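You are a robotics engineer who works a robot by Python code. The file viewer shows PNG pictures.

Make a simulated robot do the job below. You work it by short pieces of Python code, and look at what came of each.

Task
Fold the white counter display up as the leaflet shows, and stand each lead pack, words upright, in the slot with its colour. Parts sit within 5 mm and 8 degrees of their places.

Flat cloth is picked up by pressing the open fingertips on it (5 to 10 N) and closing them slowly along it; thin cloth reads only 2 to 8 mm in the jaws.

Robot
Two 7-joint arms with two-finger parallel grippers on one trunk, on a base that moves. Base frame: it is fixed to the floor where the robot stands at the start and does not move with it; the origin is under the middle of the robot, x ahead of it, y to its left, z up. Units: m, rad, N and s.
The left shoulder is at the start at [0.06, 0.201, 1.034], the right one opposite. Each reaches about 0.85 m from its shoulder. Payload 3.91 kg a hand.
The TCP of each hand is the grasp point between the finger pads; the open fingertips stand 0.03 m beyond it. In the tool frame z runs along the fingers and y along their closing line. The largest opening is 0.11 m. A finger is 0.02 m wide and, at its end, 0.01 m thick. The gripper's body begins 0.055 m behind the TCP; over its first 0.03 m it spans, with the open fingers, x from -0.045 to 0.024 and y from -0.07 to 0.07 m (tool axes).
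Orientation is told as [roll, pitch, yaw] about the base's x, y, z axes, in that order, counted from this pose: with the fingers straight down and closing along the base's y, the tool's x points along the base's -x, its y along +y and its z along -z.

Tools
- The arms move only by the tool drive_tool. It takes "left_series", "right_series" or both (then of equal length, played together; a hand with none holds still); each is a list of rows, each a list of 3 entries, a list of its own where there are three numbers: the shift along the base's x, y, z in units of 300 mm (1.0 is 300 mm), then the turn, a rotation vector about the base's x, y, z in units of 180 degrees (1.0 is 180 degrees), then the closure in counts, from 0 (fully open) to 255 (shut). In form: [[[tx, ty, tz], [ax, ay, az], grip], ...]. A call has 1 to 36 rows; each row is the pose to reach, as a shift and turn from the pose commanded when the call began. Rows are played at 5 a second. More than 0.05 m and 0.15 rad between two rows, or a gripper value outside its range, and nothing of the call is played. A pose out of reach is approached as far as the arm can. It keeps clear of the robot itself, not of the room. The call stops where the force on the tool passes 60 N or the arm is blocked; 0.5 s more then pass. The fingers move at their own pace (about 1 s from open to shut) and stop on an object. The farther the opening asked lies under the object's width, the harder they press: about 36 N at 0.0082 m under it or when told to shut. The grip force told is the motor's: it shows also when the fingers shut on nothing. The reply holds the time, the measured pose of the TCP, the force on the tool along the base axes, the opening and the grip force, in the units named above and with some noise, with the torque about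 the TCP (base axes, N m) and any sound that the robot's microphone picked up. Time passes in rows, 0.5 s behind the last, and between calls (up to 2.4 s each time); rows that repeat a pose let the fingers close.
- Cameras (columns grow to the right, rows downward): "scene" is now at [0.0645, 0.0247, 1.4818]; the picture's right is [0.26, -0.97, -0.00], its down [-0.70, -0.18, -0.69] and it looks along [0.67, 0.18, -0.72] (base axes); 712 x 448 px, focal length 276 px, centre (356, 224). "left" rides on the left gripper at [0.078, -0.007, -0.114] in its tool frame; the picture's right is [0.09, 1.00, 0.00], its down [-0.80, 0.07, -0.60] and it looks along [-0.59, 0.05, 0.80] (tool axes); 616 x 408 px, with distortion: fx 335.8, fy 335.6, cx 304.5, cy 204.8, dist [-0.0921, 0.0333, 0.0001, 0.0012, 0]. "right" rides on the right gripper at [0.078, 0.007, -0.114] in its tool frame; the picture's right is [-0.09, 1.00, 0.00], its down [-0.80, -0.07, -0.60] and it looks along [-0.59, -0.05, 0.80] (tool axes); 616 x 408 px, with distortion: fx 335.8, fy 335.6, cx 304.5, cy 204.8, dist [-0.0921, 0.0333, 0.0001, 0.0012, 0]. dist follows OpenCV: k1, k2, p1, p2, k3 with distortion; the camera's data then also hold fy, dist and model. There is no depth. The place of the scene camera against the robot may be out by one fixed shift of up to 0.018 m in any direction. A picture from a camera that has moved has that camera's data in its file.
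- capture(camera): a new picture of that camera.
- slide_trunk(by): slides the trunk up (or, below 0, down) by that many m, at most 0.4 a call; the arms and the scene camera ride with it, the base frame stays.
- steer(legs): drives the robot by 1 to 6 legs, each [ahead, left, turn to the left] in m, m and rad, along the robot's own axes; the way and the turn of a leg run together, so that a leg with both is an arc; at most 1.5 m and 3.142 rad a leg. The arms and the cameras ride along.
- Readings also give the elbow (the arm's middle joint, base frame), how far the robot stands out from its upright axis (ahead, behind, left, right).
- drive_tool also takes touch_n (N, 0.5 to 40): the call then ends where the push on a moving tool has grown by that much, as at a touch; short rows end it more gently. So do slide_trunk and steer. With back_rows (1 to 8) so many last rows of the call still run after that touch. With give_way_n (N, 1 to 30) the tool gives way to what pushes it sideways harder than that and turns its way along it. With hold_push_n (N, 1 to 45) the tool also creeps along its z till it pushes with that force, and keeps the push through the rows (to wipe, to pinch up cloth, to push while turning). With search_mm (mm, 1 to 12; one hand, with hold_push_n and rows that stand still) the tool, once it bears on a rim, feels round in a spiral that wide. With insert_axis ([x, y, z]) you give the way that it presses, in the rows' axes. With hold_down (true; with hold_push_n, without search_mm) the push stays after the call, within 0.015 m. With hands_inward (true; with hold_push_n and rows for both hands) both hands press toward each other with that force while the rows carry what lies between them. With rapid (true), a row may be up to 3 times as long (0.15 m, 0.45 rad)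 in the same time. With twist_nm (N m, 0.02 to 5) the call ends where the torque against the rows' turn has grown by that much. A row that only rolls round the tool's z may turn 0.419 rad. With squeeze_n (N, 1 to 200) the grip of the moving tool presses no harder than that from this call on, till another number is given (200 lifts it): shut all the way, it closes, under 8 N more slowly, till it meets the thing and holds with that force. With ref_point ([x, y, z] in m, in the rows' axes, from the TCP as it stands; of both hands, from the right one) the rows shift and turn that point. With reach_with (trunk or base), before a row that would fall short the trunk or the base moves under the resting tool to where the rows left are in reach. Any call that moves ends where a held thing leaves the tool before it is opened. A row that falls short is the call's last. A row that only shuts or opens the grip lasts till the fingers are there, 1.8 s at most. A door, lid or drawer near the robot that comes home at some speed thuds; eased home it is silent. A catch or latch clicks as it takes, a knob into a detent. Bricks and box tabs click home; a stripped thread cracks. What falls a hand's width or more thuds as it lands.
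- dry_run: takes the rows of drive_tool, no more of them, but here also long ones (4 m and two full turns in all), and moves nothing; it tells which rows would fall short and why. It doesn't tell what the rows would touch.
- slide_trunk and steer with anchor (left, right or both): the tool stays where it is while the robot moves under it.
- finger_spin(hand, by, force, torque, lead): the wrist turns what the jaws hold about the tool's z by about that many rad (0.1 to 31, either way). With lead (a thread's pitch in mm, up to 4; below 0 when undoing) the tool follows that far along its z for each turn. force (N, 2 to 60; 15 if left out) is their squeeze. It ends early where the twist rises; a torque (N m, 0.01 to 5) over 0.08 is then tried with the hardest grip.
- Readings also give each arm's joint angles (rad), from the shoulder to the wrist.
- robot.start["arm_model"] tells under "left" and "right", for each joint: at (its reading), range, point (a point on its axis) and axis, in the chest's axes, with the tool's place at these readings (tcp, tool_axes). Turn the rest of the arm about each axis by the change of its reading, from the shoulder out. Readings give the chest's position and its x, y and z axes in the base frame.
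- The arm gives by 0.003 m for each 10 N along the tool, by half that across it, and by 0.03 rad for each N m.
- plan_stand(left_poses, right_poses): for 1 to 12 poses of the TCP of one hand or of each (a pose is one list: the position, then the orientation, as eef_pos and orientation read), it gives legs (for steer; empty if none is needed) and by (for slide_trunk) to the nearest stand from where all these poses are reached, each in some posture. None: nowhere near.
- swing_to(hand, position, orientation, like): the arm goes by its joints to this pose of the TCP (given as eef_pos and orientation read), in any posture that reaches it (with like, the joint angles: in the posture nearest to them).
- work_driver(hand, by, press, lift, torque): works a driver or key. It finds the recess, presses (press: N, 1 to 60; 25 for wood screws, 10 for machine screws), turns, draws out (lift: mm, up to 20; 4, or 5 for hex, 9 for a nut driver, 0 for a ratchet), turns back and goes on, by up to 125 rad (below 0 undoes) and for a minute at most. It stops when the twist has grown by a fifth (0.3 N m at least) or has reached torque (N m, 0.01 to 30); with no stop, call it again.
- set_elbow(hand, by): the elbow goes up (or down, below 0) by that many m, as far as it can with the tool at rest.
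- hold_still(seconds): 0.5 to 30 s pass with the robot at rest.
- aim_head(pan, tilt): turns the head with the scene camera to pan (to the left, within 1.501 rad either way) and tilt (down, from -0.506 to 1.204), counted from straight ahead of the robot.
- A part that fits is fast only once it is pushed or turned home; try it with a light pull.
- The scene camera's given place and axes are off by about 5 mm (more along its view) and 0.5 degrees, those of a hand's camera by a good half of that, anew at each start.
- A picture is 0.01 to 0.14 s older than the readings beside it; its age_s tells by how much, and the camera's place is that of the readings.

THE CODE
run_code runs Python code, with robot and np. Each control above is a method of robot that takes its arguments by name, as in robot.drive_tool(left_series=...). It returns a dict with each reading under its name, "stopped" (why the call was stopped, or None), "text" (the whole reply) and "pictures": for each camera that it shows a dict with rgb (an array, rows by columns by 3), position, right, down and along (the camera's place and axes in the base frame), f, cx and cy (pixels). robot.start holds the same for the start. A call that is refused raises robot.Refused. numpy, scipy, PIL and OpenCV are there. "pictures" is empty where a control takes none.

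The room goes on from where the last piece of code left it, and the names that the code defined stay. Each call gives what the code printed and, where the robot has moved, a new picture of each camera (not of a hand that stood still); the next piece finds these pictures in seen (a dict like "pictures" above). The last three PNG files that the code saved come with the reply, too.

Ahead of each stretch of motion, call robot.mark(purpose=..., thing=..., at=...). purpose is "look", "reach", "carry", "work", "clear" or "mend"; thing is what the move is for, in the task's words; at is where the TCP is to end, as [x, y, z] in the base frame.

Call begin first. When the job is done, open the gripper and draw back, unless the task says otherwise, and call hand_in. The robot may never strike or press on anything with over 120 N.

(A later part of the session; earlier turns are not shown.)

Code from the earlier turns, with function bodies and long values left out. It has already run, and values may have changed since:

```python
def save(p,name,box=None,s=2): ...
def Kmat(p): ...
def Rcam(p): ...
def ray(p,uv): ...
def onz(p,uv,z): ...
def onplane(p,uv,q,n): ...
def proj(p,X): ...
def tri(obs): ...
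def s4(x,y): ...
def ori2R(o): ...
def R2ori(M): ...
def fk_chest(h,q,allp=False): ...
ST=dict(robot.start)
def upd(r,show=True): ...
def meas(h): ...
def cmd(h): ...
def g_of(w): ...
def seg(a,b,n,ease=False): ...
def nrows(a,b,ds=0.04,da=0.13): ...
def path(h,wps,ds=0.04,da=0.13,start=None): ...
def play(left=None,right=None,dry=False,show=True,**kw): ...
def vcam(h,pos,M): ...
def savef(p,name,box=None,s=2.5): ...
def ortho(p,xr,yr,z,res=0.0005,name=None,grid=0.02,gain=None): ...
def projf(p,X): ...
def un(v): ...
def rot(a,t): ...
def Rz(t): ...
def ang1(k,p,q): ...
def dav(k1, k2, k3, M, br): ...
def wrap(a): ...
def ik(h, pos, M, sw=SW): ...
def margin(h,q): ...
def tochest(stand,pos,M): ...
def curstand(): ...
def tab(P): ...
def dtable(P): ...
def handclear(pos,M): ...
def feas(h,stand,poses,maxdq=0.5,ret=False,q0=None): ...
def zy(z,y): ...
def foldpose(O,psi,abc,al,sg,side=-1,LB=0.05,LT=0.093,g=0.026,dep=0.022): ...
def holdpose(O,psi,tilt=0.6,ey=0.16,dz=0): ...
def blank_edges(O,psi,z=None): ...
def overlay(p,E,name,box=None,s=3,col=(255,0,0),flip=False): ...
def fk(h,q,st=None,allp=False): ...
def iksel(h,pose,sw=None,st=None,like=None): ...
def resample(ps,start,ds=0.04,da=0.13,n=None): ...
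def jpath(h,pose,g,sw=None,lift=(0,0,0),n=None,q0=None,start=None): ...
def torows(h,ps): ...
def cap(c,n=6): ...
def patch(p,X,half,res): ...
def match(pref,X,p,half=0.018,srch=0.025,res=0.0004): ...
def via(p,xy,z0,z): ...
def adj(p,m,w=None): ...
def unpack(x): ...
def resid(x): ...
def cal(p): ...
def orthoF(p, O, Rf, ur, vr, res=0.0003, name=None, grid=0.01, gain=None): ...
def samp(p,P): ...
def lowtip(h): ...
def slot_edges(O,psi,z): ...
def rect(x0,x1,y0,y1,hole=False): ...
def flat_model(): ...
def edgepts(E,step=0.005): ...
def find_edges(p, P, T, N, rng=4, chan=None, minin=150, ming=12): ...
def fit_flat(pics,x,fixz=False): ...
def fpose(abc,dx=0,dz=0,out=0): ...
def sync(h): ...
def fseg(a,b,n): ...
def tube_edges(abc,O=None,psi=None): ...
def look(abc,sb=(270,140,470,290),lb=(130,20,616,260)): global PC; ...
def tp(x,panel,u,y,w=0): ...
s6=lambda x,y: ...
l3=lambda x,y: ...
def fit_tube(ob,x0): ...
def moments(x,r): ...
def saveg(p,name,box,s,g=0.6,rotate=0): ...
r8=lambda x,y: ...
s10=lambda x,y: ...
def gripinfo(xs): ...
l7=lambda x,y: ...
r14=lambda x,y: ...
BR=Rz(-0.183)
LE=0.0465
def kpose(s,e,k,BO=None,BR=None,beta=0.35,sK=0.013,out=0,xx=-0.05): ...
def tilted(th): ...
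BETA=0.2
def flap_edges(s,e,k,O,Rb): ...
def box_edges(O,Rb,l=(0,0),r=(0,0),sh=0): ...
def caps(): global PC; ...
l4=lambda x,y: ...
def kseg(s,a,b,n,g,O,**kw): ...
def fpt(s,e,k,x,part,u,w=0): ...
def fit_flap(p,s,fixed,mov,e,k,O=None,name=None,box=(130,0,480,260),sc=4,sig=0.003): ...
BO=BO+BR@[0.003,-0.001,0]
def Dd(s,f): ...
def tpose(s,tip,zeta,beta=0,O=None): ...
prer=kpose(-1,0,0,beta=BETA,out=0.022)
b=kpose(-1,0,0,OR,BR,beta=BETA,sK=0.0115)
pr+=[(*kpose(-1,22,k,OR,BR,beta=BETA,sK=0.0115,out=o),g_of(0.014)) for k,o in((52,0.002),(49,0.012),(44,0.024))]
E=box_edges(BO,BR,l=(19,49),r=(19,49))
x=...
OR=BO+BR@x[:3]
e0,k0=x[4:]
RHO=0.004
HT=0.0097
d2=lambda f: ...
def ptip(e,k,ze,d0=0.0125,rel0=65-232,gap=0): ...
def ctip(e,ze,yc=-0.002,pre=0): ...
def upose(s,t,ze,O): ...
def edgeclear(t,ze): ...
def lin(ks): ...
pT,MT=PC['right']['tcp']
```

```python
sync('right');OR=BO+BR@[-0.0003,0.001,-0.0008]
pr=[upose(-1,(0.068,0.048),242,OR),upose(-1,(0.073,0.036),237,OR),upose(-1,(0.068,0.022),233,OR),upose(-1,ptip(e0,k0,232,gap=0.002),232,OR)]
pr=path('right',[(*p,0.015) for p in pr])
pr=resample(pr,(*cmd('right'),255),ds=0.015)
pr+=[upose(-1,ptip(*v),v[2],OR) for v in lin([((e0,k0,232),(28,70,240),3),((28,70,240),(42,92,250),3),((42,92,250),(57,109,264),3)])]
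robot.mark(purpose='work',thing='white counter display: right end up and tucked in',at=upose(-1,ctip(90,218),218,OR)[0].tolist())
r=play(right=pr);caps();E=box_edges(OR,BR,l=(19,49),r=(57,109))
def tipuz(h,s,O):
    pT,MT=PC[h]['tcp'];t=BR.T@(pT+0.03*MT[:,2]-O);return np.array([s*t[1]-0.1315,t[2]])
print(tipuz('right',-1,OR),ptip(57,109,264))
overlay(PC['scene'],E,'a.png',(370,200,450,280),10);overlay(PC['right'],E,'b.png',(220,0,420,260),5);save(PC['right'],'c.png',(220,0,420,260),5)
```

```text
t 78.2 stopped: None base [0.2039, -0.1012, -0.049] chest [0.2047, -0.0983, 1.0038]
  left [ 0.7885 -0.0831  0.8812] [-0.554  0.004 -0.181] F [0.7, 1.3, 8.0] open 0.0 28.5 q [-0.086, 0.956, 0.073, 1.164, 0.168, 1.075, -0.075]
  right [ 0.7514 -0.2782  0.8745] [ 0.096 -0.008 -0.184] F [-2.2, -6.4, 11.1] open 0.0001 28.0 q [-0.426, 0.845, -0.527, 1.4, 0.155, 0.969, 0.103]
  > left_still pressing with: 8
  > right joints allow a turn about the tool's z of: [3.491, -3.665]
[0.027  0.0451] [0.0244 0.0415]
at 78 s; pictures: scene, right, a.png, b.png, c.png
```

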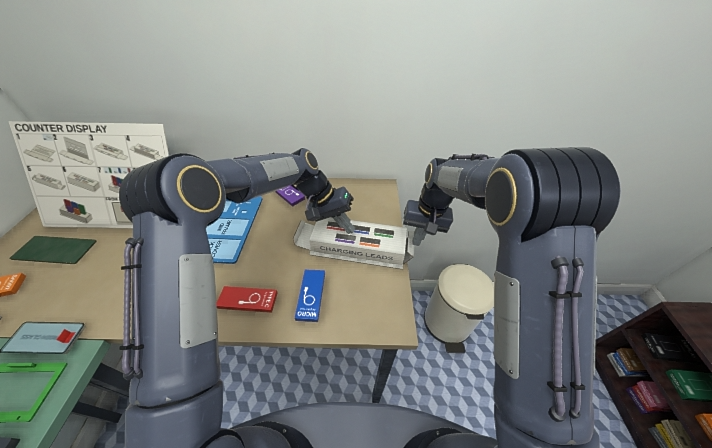

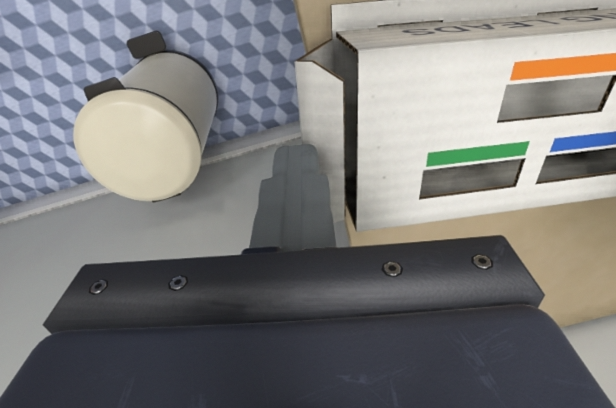

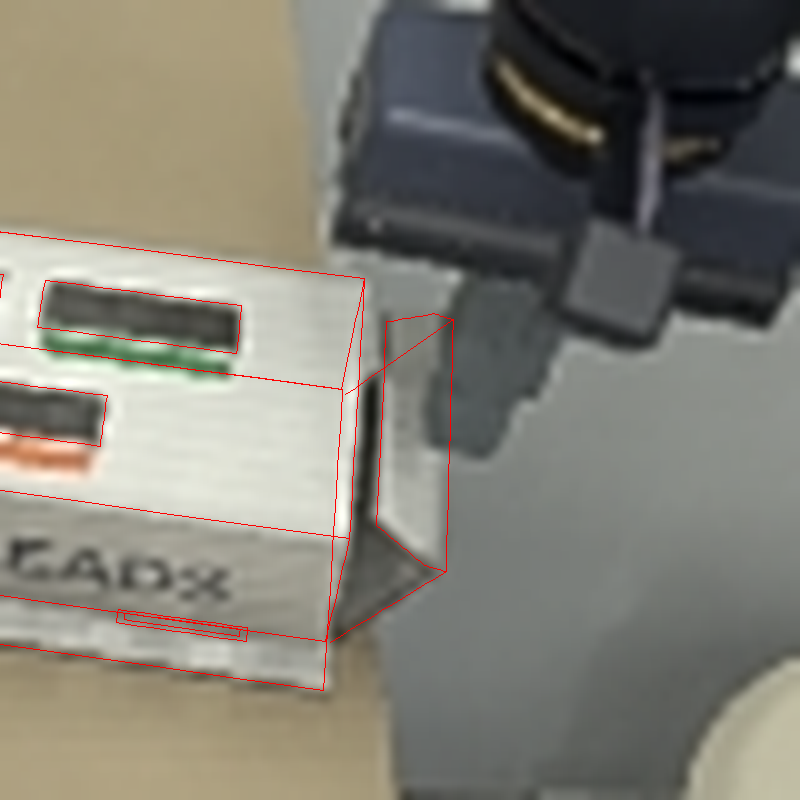

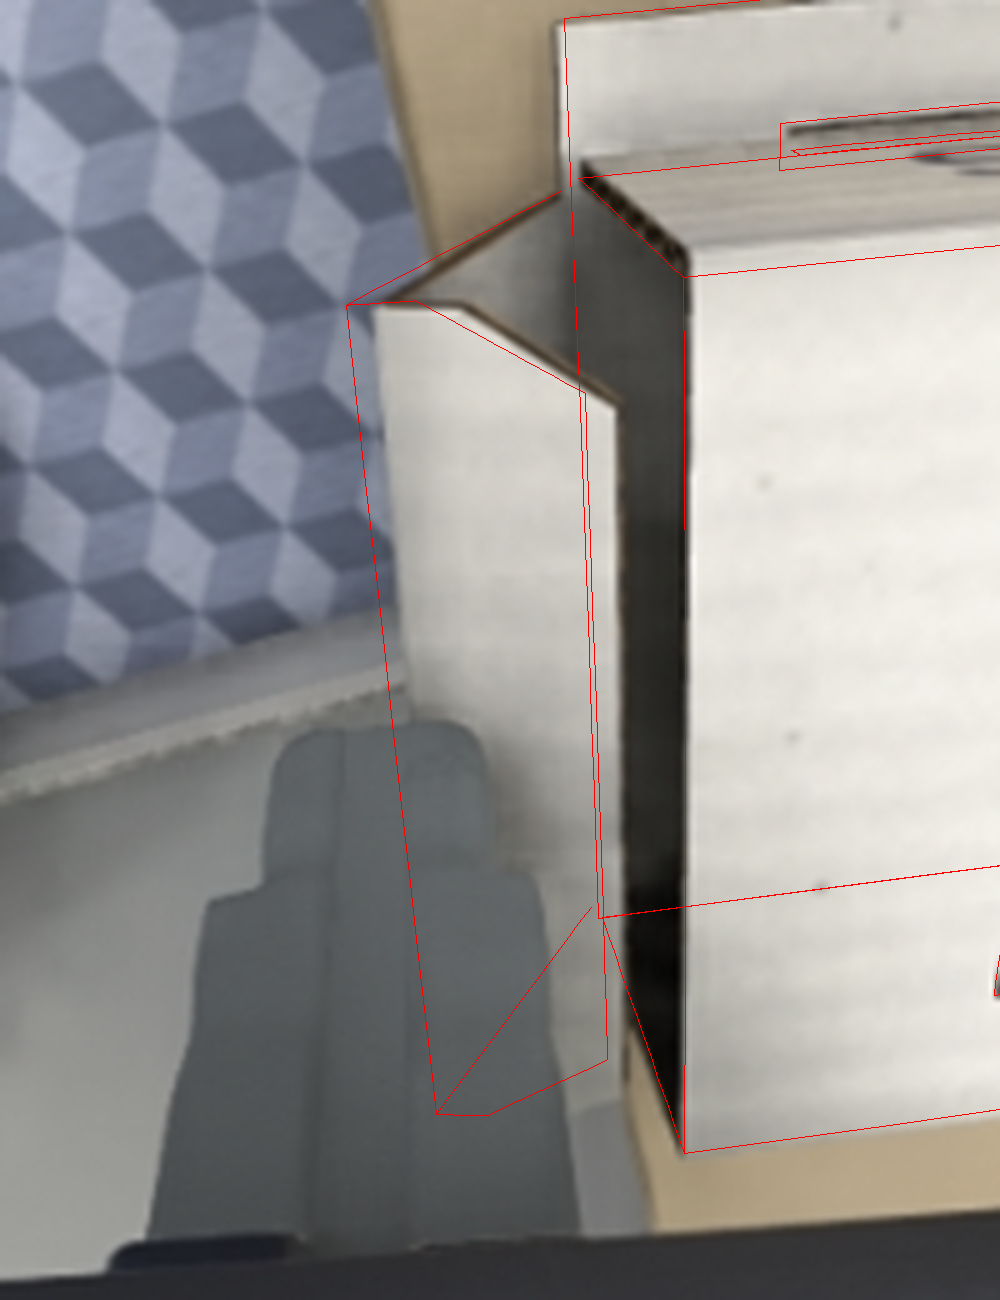

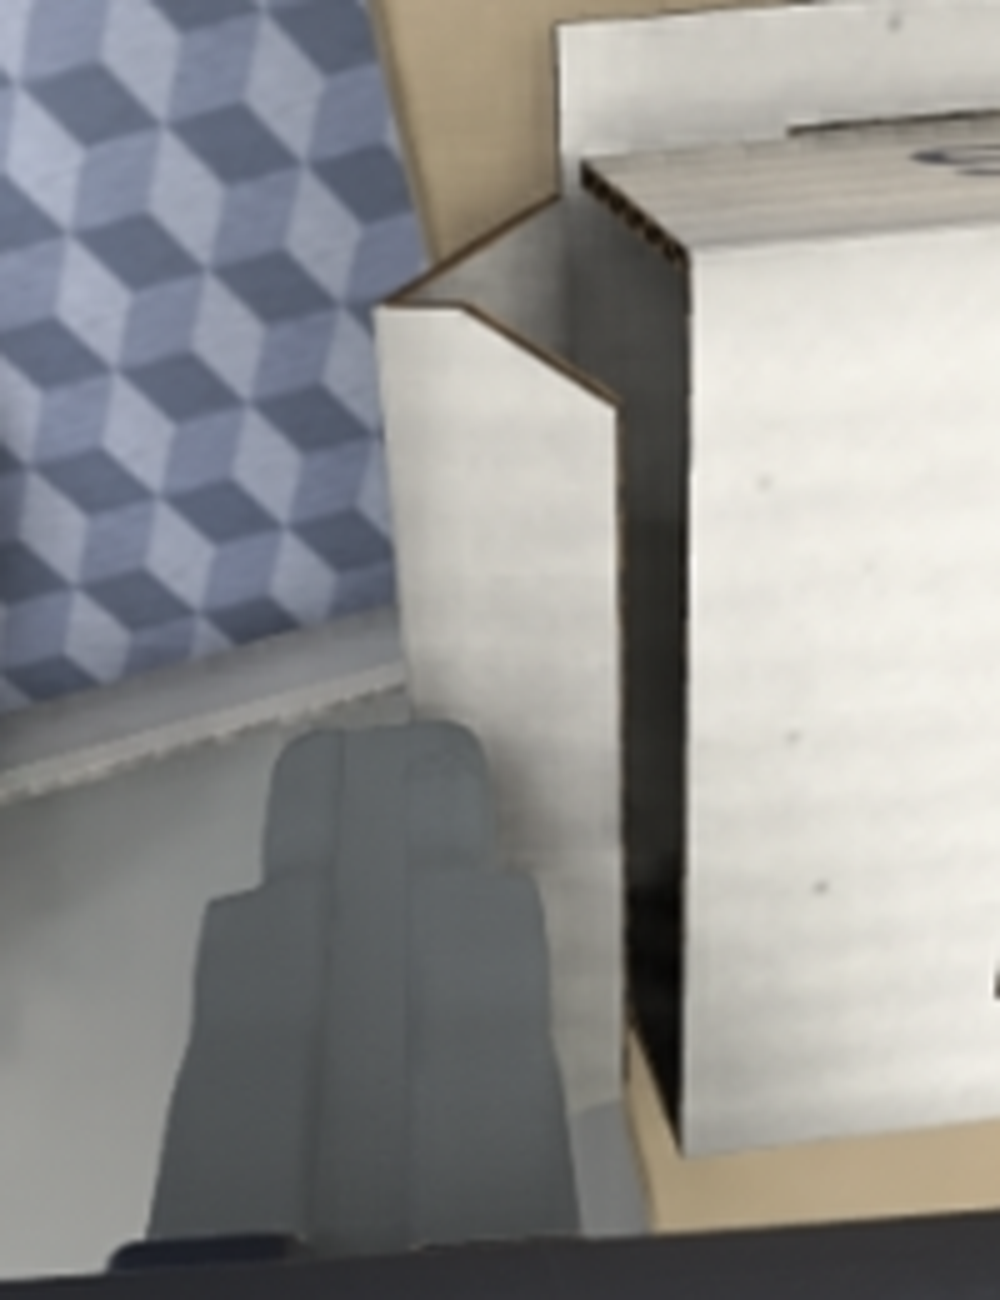

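```python
r5=lambda x,y:(220+x/5-.5,y/5-.5)
fx=[(r5(690,250),(-.0955,-.13,.0507)),(r5(683,1157),(.001,-.13,.0507)),(r5(558,195),(-.092,-.1315,0)),(r5(584,160),(-.0958,-.13,.0014)),(r5(557,24),(-.1083,-.1315,.0014))]
mv=[(r5(376,307),(-.092,1,0,-.0014)),(r5(462,309),(-.092,1,.0065,-.0014)),(r5(615,410),(-.0835,1,.02,-.0014)),(r5(624,1098),(-.0105,1,.02,-.0014))]
x=fit_flap(PC['right'],-1,fx,mv,60,105,O=OR)
print(fpt(-1,x[4],x[5],0,1,.02,-.0014))
pc=PC['right'];Ob=OR+BR@x[:3]
for z in(0.044,0.046,0.048,0.05,0.0507):
    a,b,c,d=[BR.T@(onz(pc,r5(*v),Ob[2]+z)-Ob) for v in[(615,410),(624,1098),(690,250),(683,1157)]];print(z,'tuck tip',a[:2],b[:2],'mid',(a[0]+b[0])/2,'len',b[0]-a[0],'| top',c[:2],d[:2],(c[0]+d[0])/2,d[0]-c[0])
```

```text
d [ 0.0004  0.0001 -0.0018 -0.0067] e,k [61.7 90.8] [-0.3  1.  -0.2  0.8  1.1 -0.7 -1.1 -1.2  0.5 -0.2  1.5  0.  -1.4 -0.2 -0.3  1.   0.4 -0.9  0.1  0.  -0.4 -0.3]
[ 0.     -0.1365  0.0514]
0.044 tuck tip [-0.0816 -0.1347] [-0.0037 -0.1356] mid -0.04268898034688261 len 0.07791375423128963 | top [-0.0944 -0.1279] [ 0.0065 -0.1287] -0.043927255317556535 0.1009079217466072
0.046 tuck tip [-0.0823 -0.1351] [-0.0054 -0.1359] mid -0.043837510656409284 len 0.07684972759202802 | top [-0.0948 -0.1284] [ 0.0047 -0.1291] -0.04505887516539991 0.09952987600987905
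0.048 tuck tip [-0.0829 -0.1355] [-0.0071 -0.1363] mid -0.0449860409659359 len 0.07578570095276653 | top [-0.0953 -0.1289] [ 0.0029 -0.1296] -0.04619049501324327 0.0981518302731511
0.05 tuck tip [-0.0835 -0.1358] [-0.0088 -0.1367] mid -0.04613457127546252 len 0.07472167431350503 | top [-0.0957 -0.1294] [ 0.0011 -0.1301] -0.04732211486108659 0.09677378453642302
0.0507 tuck tip [-0.0837 -0.136 ] [-0.0094 -0.1368] mid -0.04653655688379678 len 0.07434926498976349 | top [-0.0959 -0.1295] [ 0.0004 -0.1302] -0.04771818180783174 0.0962914685285682
at 78 s; pictures: none, as the robot has not moved
```

```python
def cor(e,k,d=0.007): return LE*d2(e)+d*d2(e+k)-0.0014*d2(e+k+90)
def t_of(c,ze): return c-HT*d2(ze-90)
c_cmd=ptip(57,109,264)+HT*d2(174);off=c_cmd-cor(61.7,90.8);print(c_cmd,off)
off2=off+0.0016*d2(243)
pr=[upose(-1,t_of(cor(61.7,k)+off+(off2-off)*t,ze),ze,OR) for k,ze,t in((100,269,.5),(109,274,1))]
r=play(right=pr);caps()
print(tipuz('right',-1,OR)+HT*d2(184))
save(PC['right'],'c.png',(220,0,420,260),5);save(PC['left'],'a.png',(40,0,220,180),6)
```

```text
[0.0148 0.0425] [-0.0017 -0.0029]
t 78.9 stopped: None base [0.2039, -0.1013, -0.049] chest [0.2045, -0.098, 1.0041]
  left [ 0.7884 -0.083   0.8812] [-0.554  0.004 -0.181] F [1.2, 2.8, 7.2] open 0.0 28.2 q [-0.084, 0.956, 0.073, 1.164, 0.169, 1.075, -0.075]
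  right [ 0.7534 -0.2705  0.8753] [-0.07  -0.005 -0.184] F [-1.7, -6.3, 13.9] open 0.0001 28.5 q [-0.546, 0.927, -0.63, 1.351, 0.084, 1.028, 0.211]
  > left_still pressing with: 8
  > right joints allow a turn about the tool's z of: [3.316, -3.665]
[0.0137 0.0437]
at 79 s; pictures: scene, right, c.png, a.png
```

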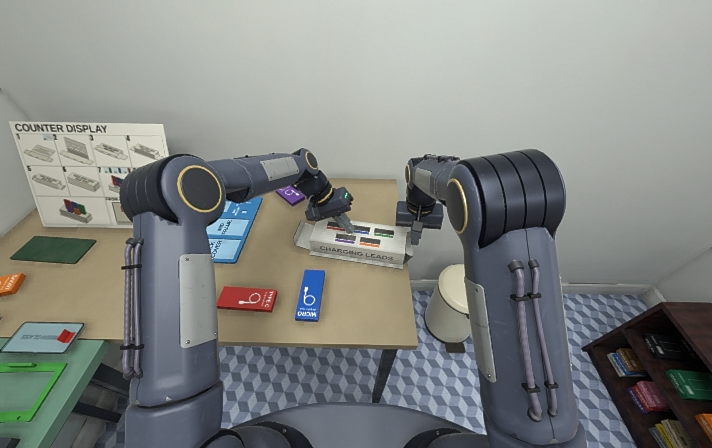

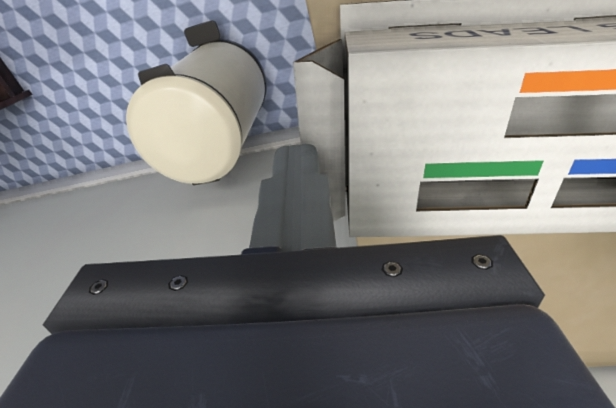

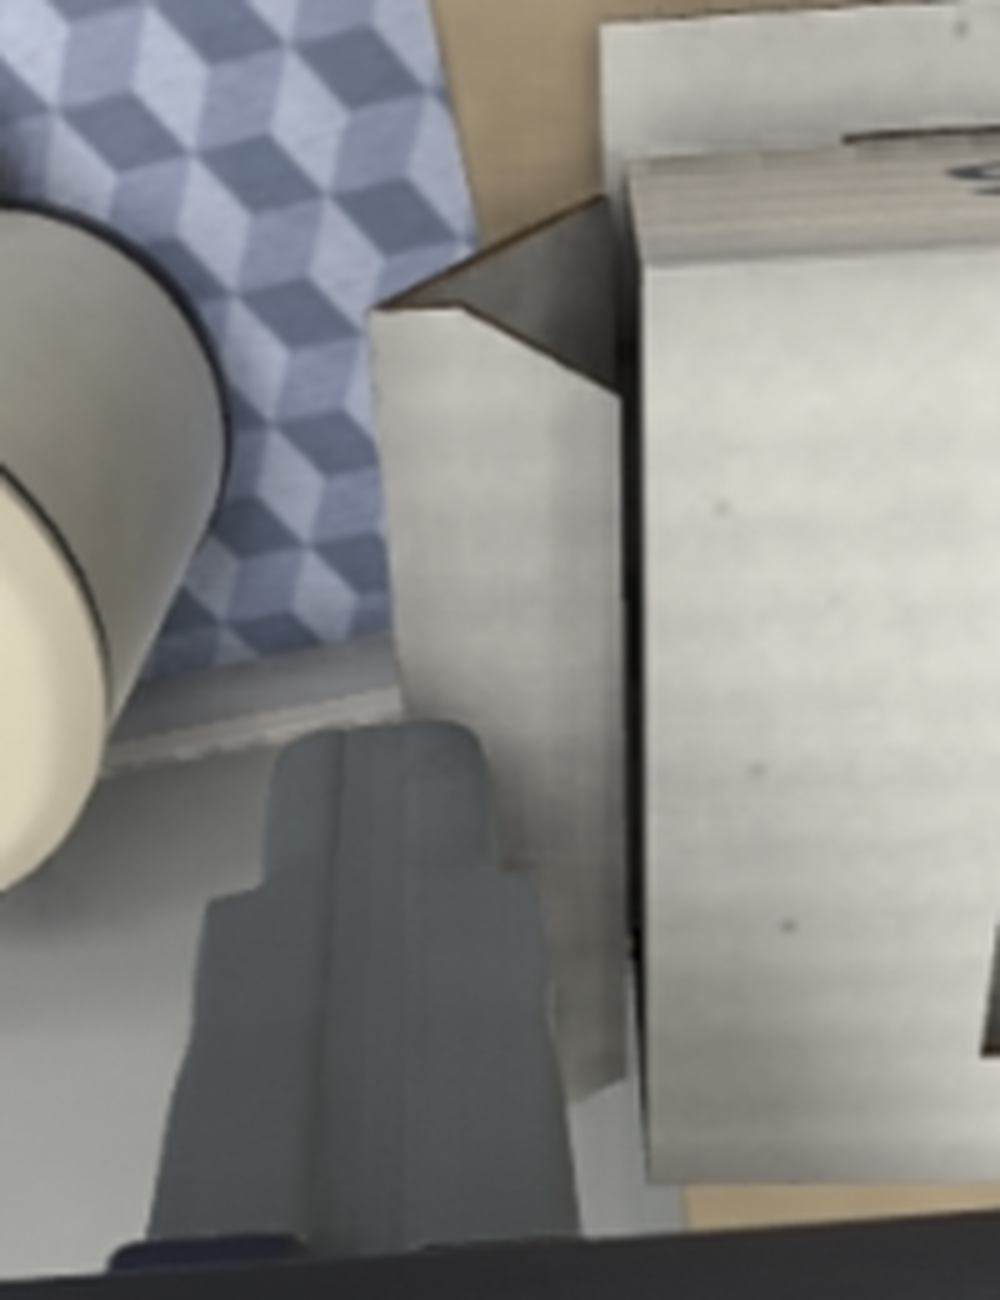

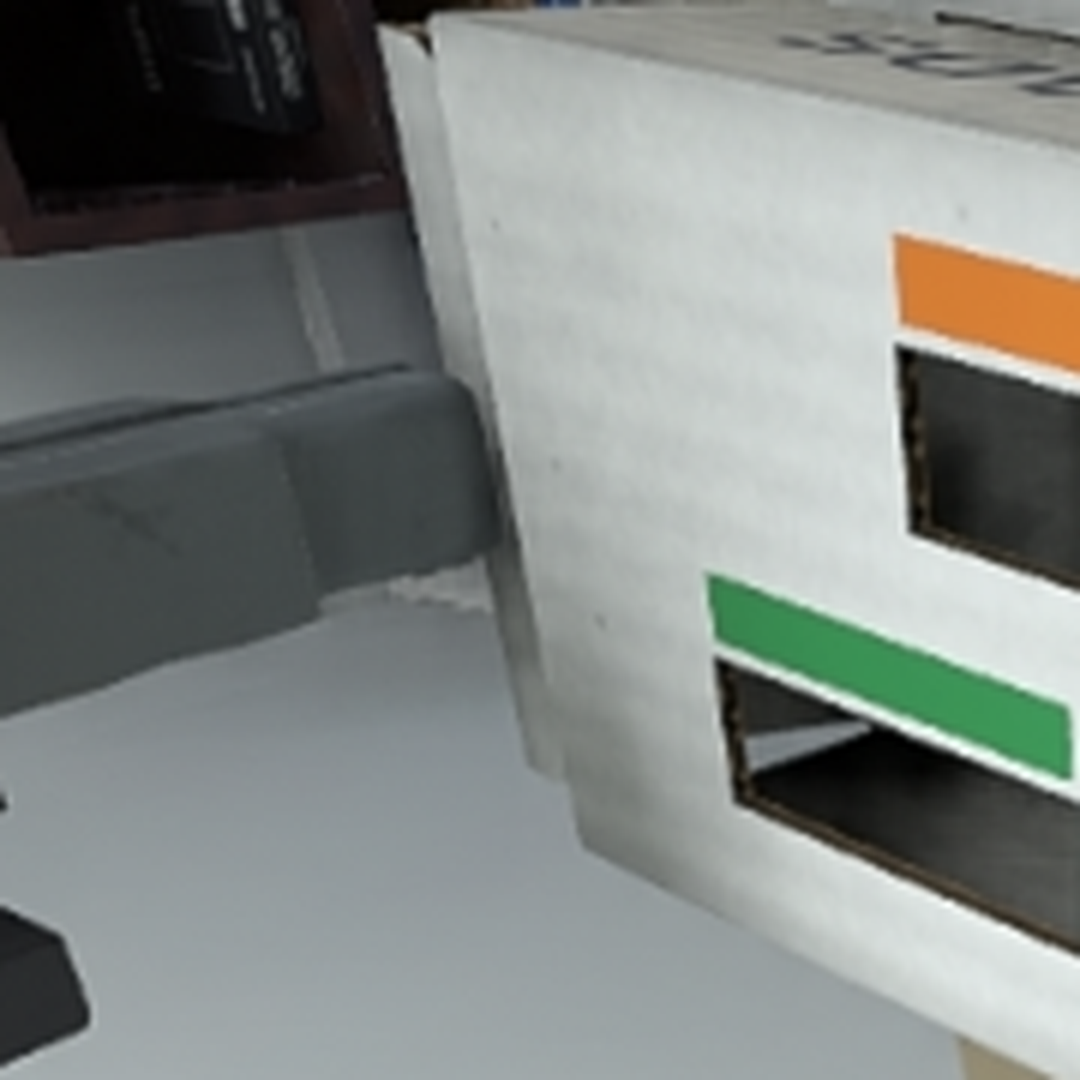

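```python
fx=[(r5(643,255),(-.0955,-.13,.0507)),(r5(650,1183),(.001,-.13,.0507)),(r5(603,197),(-.092,-.1315,0)),(r5(630,163),(-.0958,-.13,.0014)),(r5(602,25),(-.1083,-.1315,.0014))]
mv=[(r5(370,311),(-.092,1,0,-.0014)),(r5(460,309),(-.092,1,.0065,-.0014)),(r5(620,397),(-.0835,1,.02,-.0014)),(r5(627,1079),(-.0105,1,.02,-.0014))]
x=fit_flap(PC['right'],-1,fx,mv,60,105,O=OR)
print(fpt(-1,x[4],x[5],0,1,.02,-.0014),[fpt(-1,e,x[5],0,1,.02,-.0014) for e in(66,67)])
```

```text
d [ 0.001   0.0003 -0.0033 -0.007 ] e,k [ 64.2 109.5] [ 0.   2.6  0.   0.4  0.9 -0.9 -1.6 -1.6  0.4 -0.8  1.5 -0.4 -1.3 -0.6 -0.4  1.1  0.4 -0.7  0.2  0.1 -0.8 -0.4]
[ 0.     -0.132   0.0454] [array([ 0.    , -0.1306,  0.0454]), array([ 0.    , -0.1298,  0.0454])]
at 79 s; pictures: none, as the robot has not moved
```

```python
off3=cor(61.7,109)+off2-cor(64.2,109.5);print(off3)
pr=[upose(-1,t_of(cor(e,k)+off3,274),274,OR) for e,k in((68,109),(72,107),(76,103),(78,100))]
og=np.array([0,-0.0012])
pr+=[upose(-1,ctip(e,ze,yc=0.0027,pre=pre)+og,ze,OR) for e,ze,pre in lin([((78,274,.003),(79,253,.001),3),((79,253,.001),(82,232,.0003),3),((82,232,.0003),(89,220,0),3)])]
r=play(right=pr);caps()
save(PC['right'],'c.png',(220,0,420,260),5);save(PC['scene'],'a.png',(370,200,450,280),10)
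```

```text
[-0.0005 -0.0049]
t 82.2 stopped: None base [0.2039, -0.1013, -0.049] chest [0.2044, -0.1007, 1.0038]
  left [ 0.7884 -0.0828  0.8812] [-0.553  0.006 -0.18 ] F [0.5, 4.2, 6.7] open 0.0 28.0 q [-0.084, 0.955, 0.072, 1.166, 0.168, 1.077, -0.075]
  right [ 0.7514 -0.2795  0.8638] [ 0.873 -0.01  -0.183] F [-1.6, -7.9, 7.5] open 0.0001 27.9 q [0.175, 0.813, -0.061, 1.459, 0.702, 0.995, -0.539]
  > left_still pressing with: 8
  > right joints allow a turn about the tool's z of: [3.665, -3.491]
at 82 s; pictures: scene, right, c.png, a.png
```

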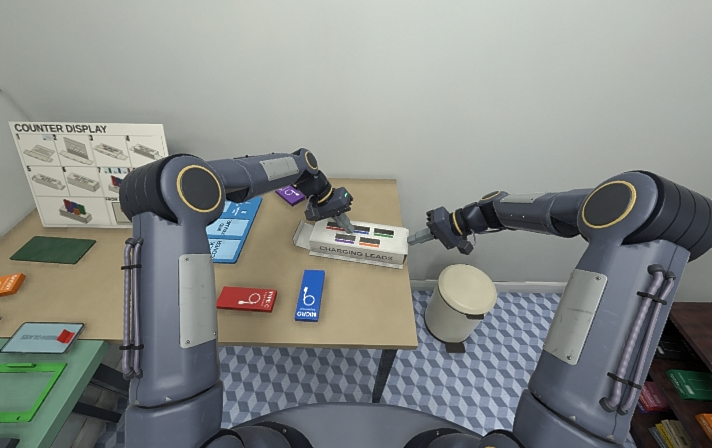

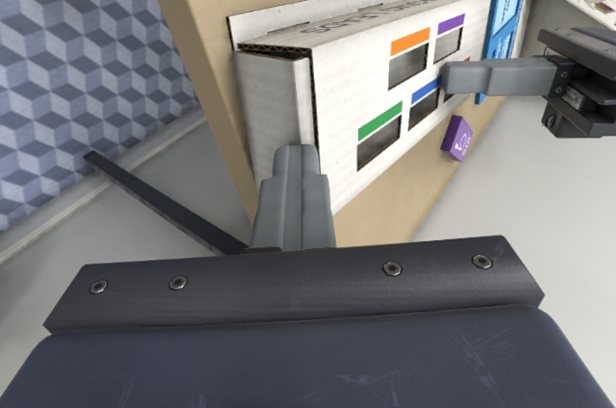

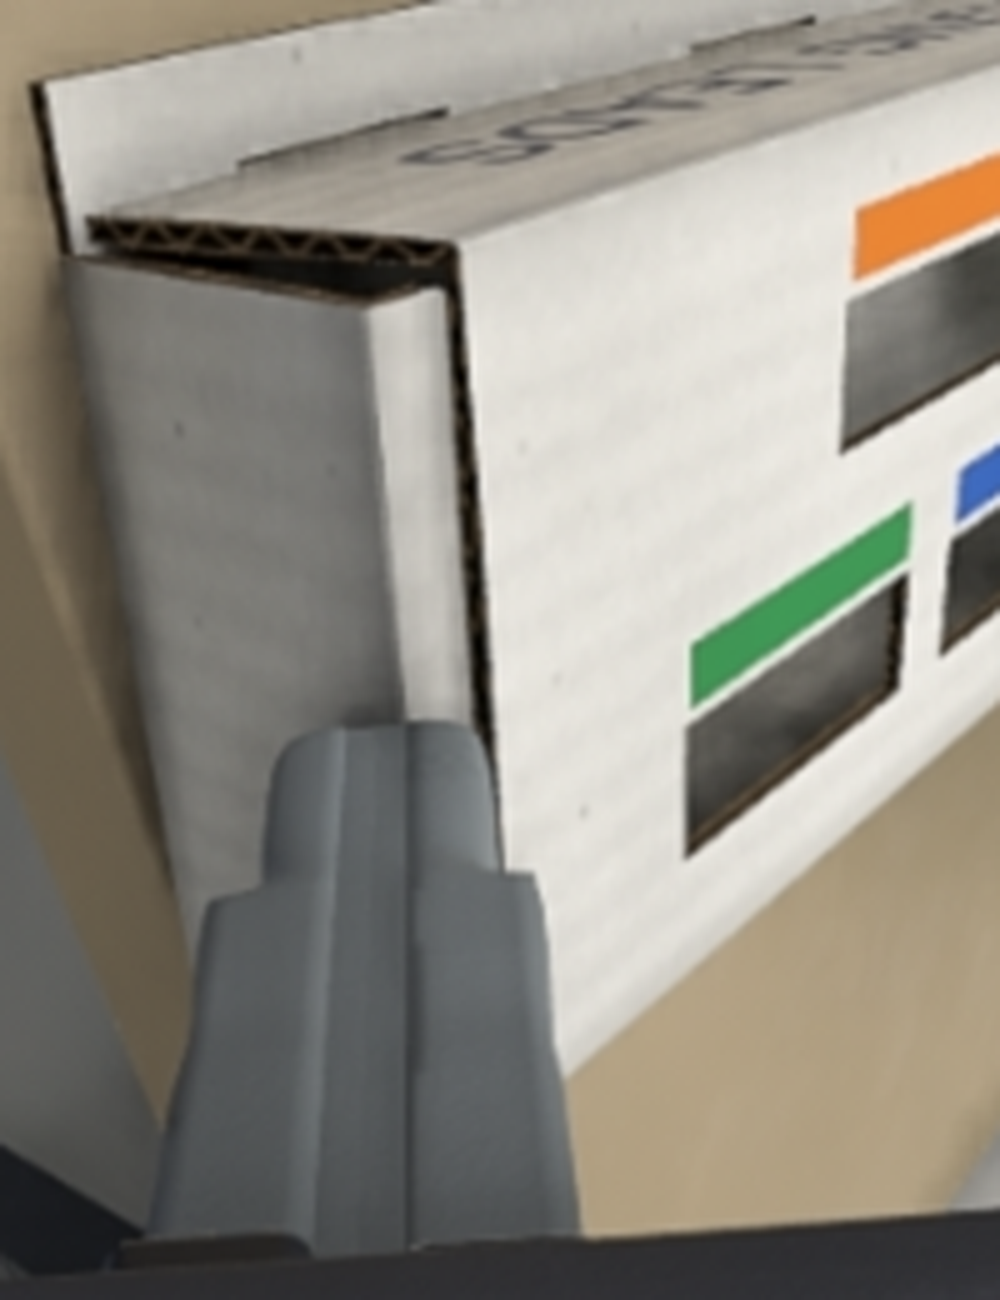

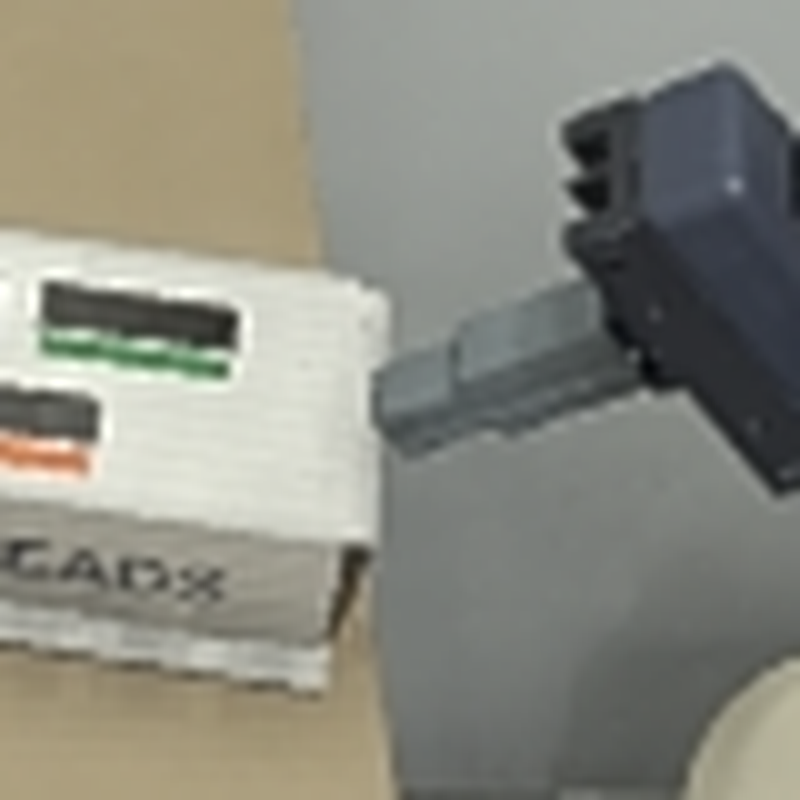

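```python
fx=[(r5(460,243),(-.0955,-.13,.0507)),(r5(70,256),(-.092,-.1315,0)),(r5(86,215),(-.0958,-.13,.0014)),(r5(45,82),(-.1083,-.1315,.0014)),(r5(685,858),(-.0165,-.096,.0507)),(r5(686,729),(-.0345,-.096,.0507))]
mv=[(r5(369,311),(-.092,1,-.0005,-.001))]
x=fit_flap(PC['right'],-1,fx,mv,82,92,O=OR);print(tipuz('right',-1,OR+BR@x[:3]),edgeclear(tipuz('right',-1,OR+BR@x[:3]),220))
```

```text
d [0.0011 0.0039 0.0005 0.0106] e,k [ 81.3 116.6] [ 0.8  0.6 -0.  -0.2 -0.7 -0.3  0.1 -0.1 -0.2  0.2 -0.4 -0.2 -0.  -0.   0.3  0.9  0.1  0.5]
[0.0117 0.0468] 8.9
at 82 s; pictures: none, as the robot has not moved
```

```python
r=robot.drive_tool(left_series=[[[0,0,-0.0015/0.3],[0,0,0],255]]*2,hold_push_n=15,insert_axis=[0,0,-1],hold_down=True);upd(r,False)
p0,M0=cmd('right')
r=play(right=[(p0+BR[:,1]*d,M0,255) for d in(0.002,0.004,0.006,0.0075)]);caps()
save(PC['right'],'c.png',(220,0,420,260),5);save(PC['scene'],'a.png',(370,200,450,280),10)
```

```text
t 83.7 stopped: None base [0.2039, -0.1013, -0.049] chest [0.2037, -0.0994, 1.0043]
  left [ 0.7886 -0.0824  0.8812] [-0.554  0.003 -0.179] F [-0.5, 6.3, 16.0] open 0.0 28.4 q [-0.082, 0.958, 0.072, 1.162, 0.168, 1.075, -0.077]
  right [ 0.7532 -0.2752  0.8663] [ 0.87  -0.009 -0.185] F [-2.5, -12.4, 8.4] open 0.0001 27.9 q [0.168, 0.815, -0.061, 1.461, 0.703, 0.986, -0.532]
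  > left_still pressing with: 15
  > right joints allow a turn about the tool's z of: [3.665, -3.491]
at 84 s; pictures: scene, right, c.png, a.png
```

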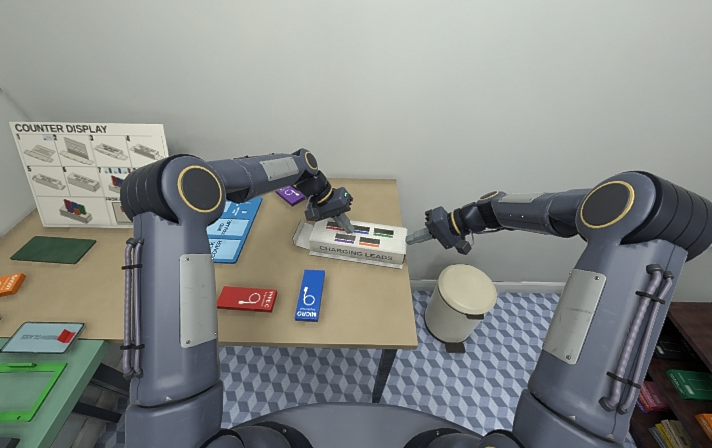

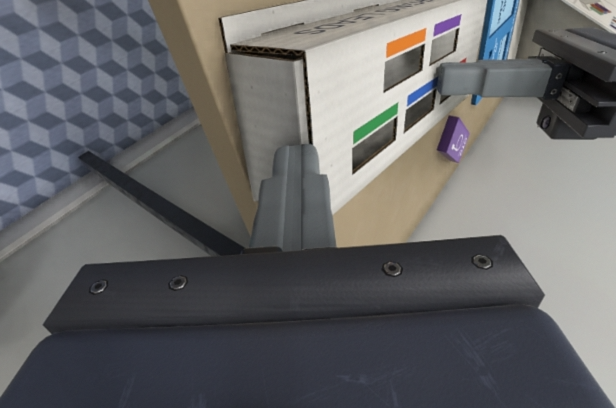

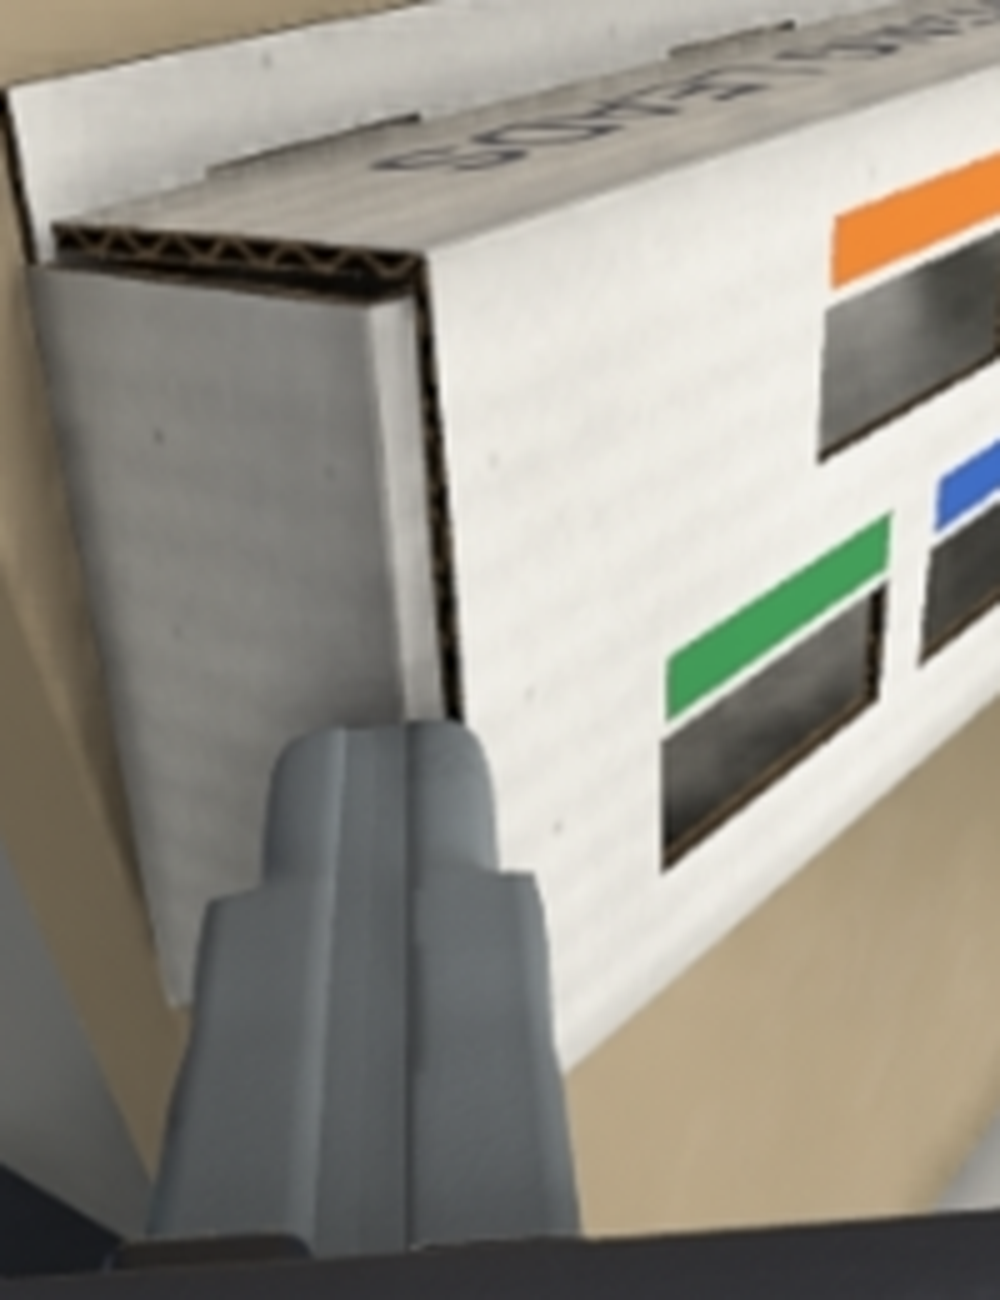

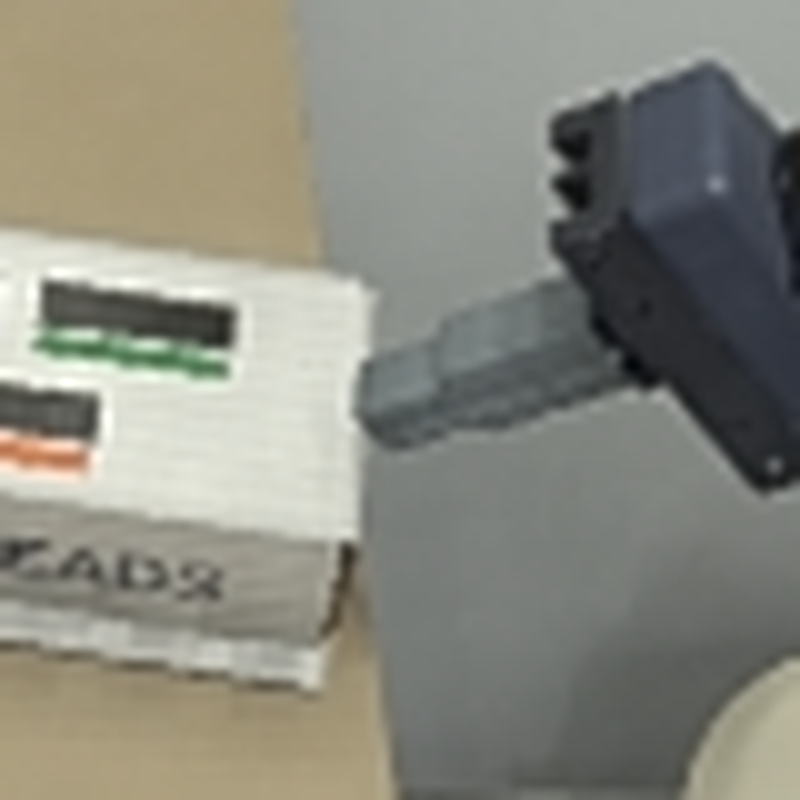

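```python
fx=[(r5(429,252),(-.0955,-.13,.0507)),(r5(34,264),(-.092,-.1315,0)),(r5(52,222),(-.0958,-.13,.0014)),(r5(8,88),(-.1083,-.1315,.0014)),(r5(663,871),(-.0165,-.096,.0507)),(r5(661,741),(-.0345,-.096,.0507))]
mv=[(r5(368,309),(-.092,1,-.0005,-.001))]
x=fit_flap(PC['right'],-1,fx,mv,82,92,O=OR);print(tipuz('right',-1,OR+BR@x[:3]),edgeclear(tipuz('right',-1,OR+BR@x[:3]),220))
p0,M0=cmd('right');tip=p0+0.03*M0[:,2];pr=[]
for t in(0.25,0.5,0.75,1):
    M=rot(BR[:,0],0.17*t)@M0;pr.append((tip+BR[:,1]*0.005*t-0.03*M[:,2],M,255))
r=play(right=pr);caps()
save(PC['right'],'c.png',(200,0,400,260),5);save(PC['scene'],'a.png',(370,200,450,280),10)
```

```text
d [ 0.0007  0.0048 -0.0007  0.0068] e,k [ 86.2 116.5] [-0.   0.6  0.4 -0.3 -0.7 -0.3  0.3 -0.2 -0.1  0.3  0.1 -0.1 -0.  -0.   0.2  1.1 -0.2  0.3]
[0.0074 0.0472] 5.0
t 84.9 stopped: None base [0.2039, -0.1013, -0.049] chest [0.2036, -0.0998, 1.0038]
  left [ 0.7889 -0.0828  0.8802] [-0.552  0.003 -0.179] F [-0.4, 7.7, 15.6] open 0.0 28.0 q [-0.082, 0.958, 0.072, 1.159, 0.166, 1.079, -0.077]
  right [ 0.7534 -0.2754  0.8617] [ 1.036 -0.008 -0.19 ] F [-2.6, -16.6, 8.1] open 0.0001 27.9 q [0.264, 0.871, -0.002, 1.443, 0.819, 1.059, -0.654]
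  > left_still pressing with: 15
  > right joints allow a turn about the tool's z of: [3.84, -3.491]
at 85 s; pictures: scene, right, c.png, a.png
```

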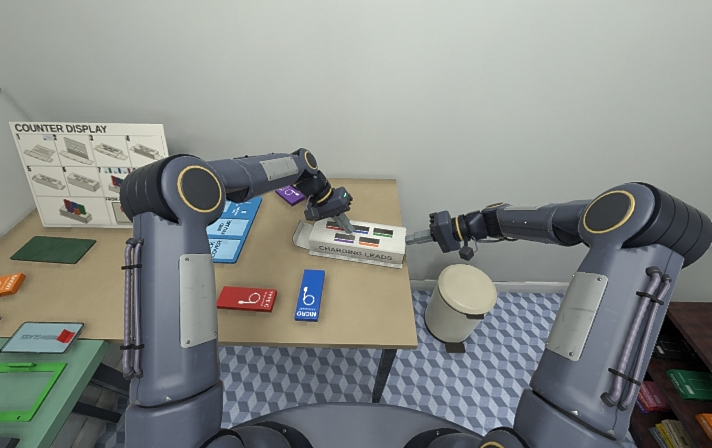

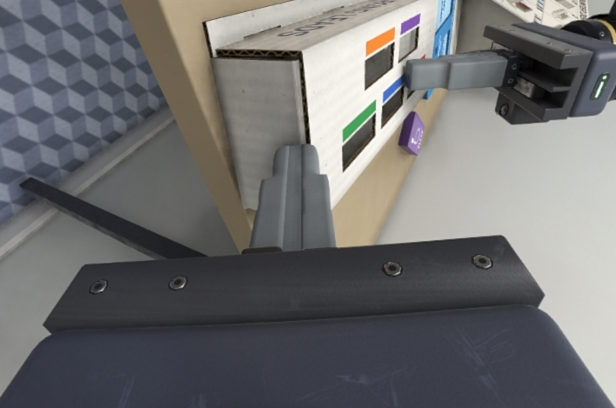

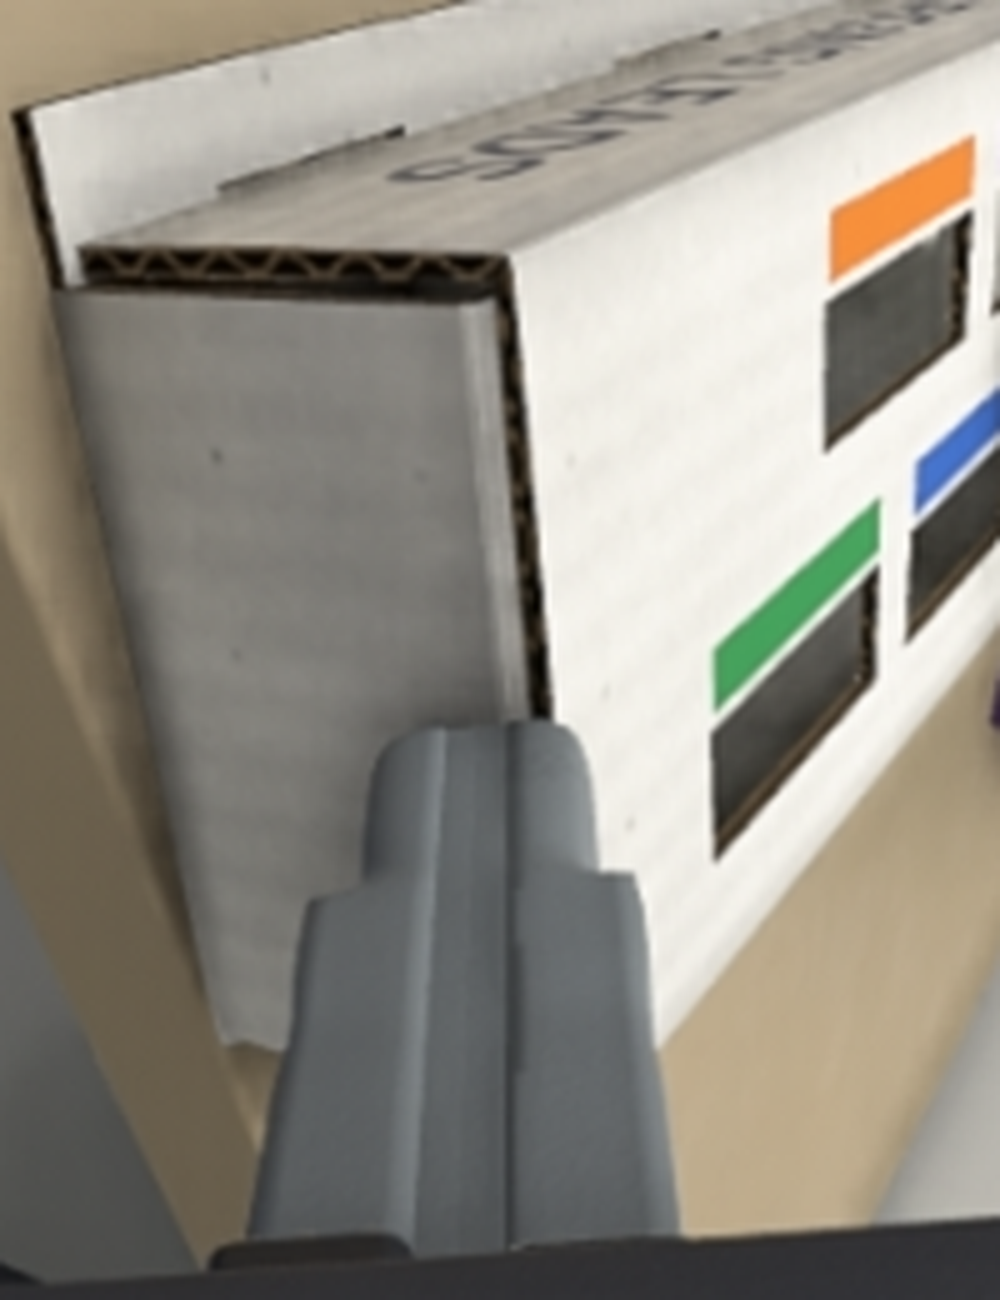

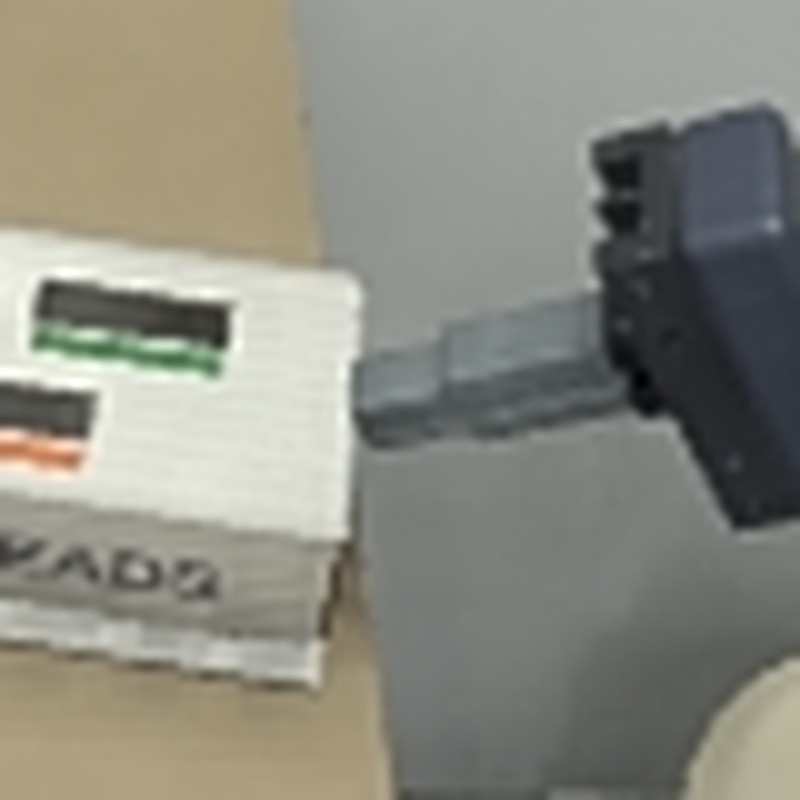

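```python
r5b=lambda x,y:(200+x/5-.5,y/5-.5)
fx=[(r5b(513,255),(-.0955,-.13,.0507)),(r5b(60,289),(-.092,-.1315,0)),(r5b(78,246),(-.0958,-.13,.0014)),(r5b(30,108),(-.1083,-.1315,.0014)),(r5b(716,861),(-.0165,-.096,.0507)),(r5b(710,733),(-.0345,-.096,.0507))]
mv=[(r5b(460,304),(-.092,1,-.0005,-.001))]
x=fit_flap(PC['right'],-1,fx,mv,82,92,O=OR);print(tipuz('right',-1,OR+BR@x[:3]),edgeclear(tipuz('right',-1,OR+BR@x[:3]),210))
OR2=OR+BR@[0.0007,0.005,0]
robot.mark(purpose='reach',thing='white counter display: hold it down',at=tpose(-1,[-0.045,-0.022,0.055],238,0,OR2)[0].tolist())
p0,M0=cmd('right')
a=tpose(-1,[-0.047,-0.146,0.066],222,0,OR2)
r=play(right=path('right',[(p0-0.014*M0[:,2],M0,255),(*a,255)]));caps()
save(PC['right'],'c.png',(160,0,400,260),5)
```

```text
d [ 0.0009  0.0064 -0.0004  0.0095] e,k [91.   5.3] [ 0.1  0.4  0.4 -0.1 -0.8 -0.4  0.2 -0.2 -0.2  0.4  0.2 -0.1  0.   0.   0.2  1.5 -0.1  0.5]
[0.0056 0.0463] 4.1
t 86.0 stopped: None base [0.2039, -0.1012, -0.049] chest [0.2044, -0.0974, 1.0029]
  left [ 0.789  -0.0828  0.8801] [-0.557  0.004 -0.179] F [-0.5, 5.5, 15.9] open 0.0 28.4 q [-0.082, 0.956, 0.073, 1.162, 0.169, 1.077, -0.077]
  right [ 0.7511 -0.2801  0.8845] [ 0.837 -0.007 -0.182] F [-0.8, -0.1, 0.0] open 0.0001 27.3 q [0.127, 0.764, -0.099, 1.463, 0.675, 1.018, -0.482]
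  > left_still pressing with: 15
  > right joints allow a turn about the tool's z of: [3.665, -3.665]
at 86 s; pictures: scene, right, c.png
```

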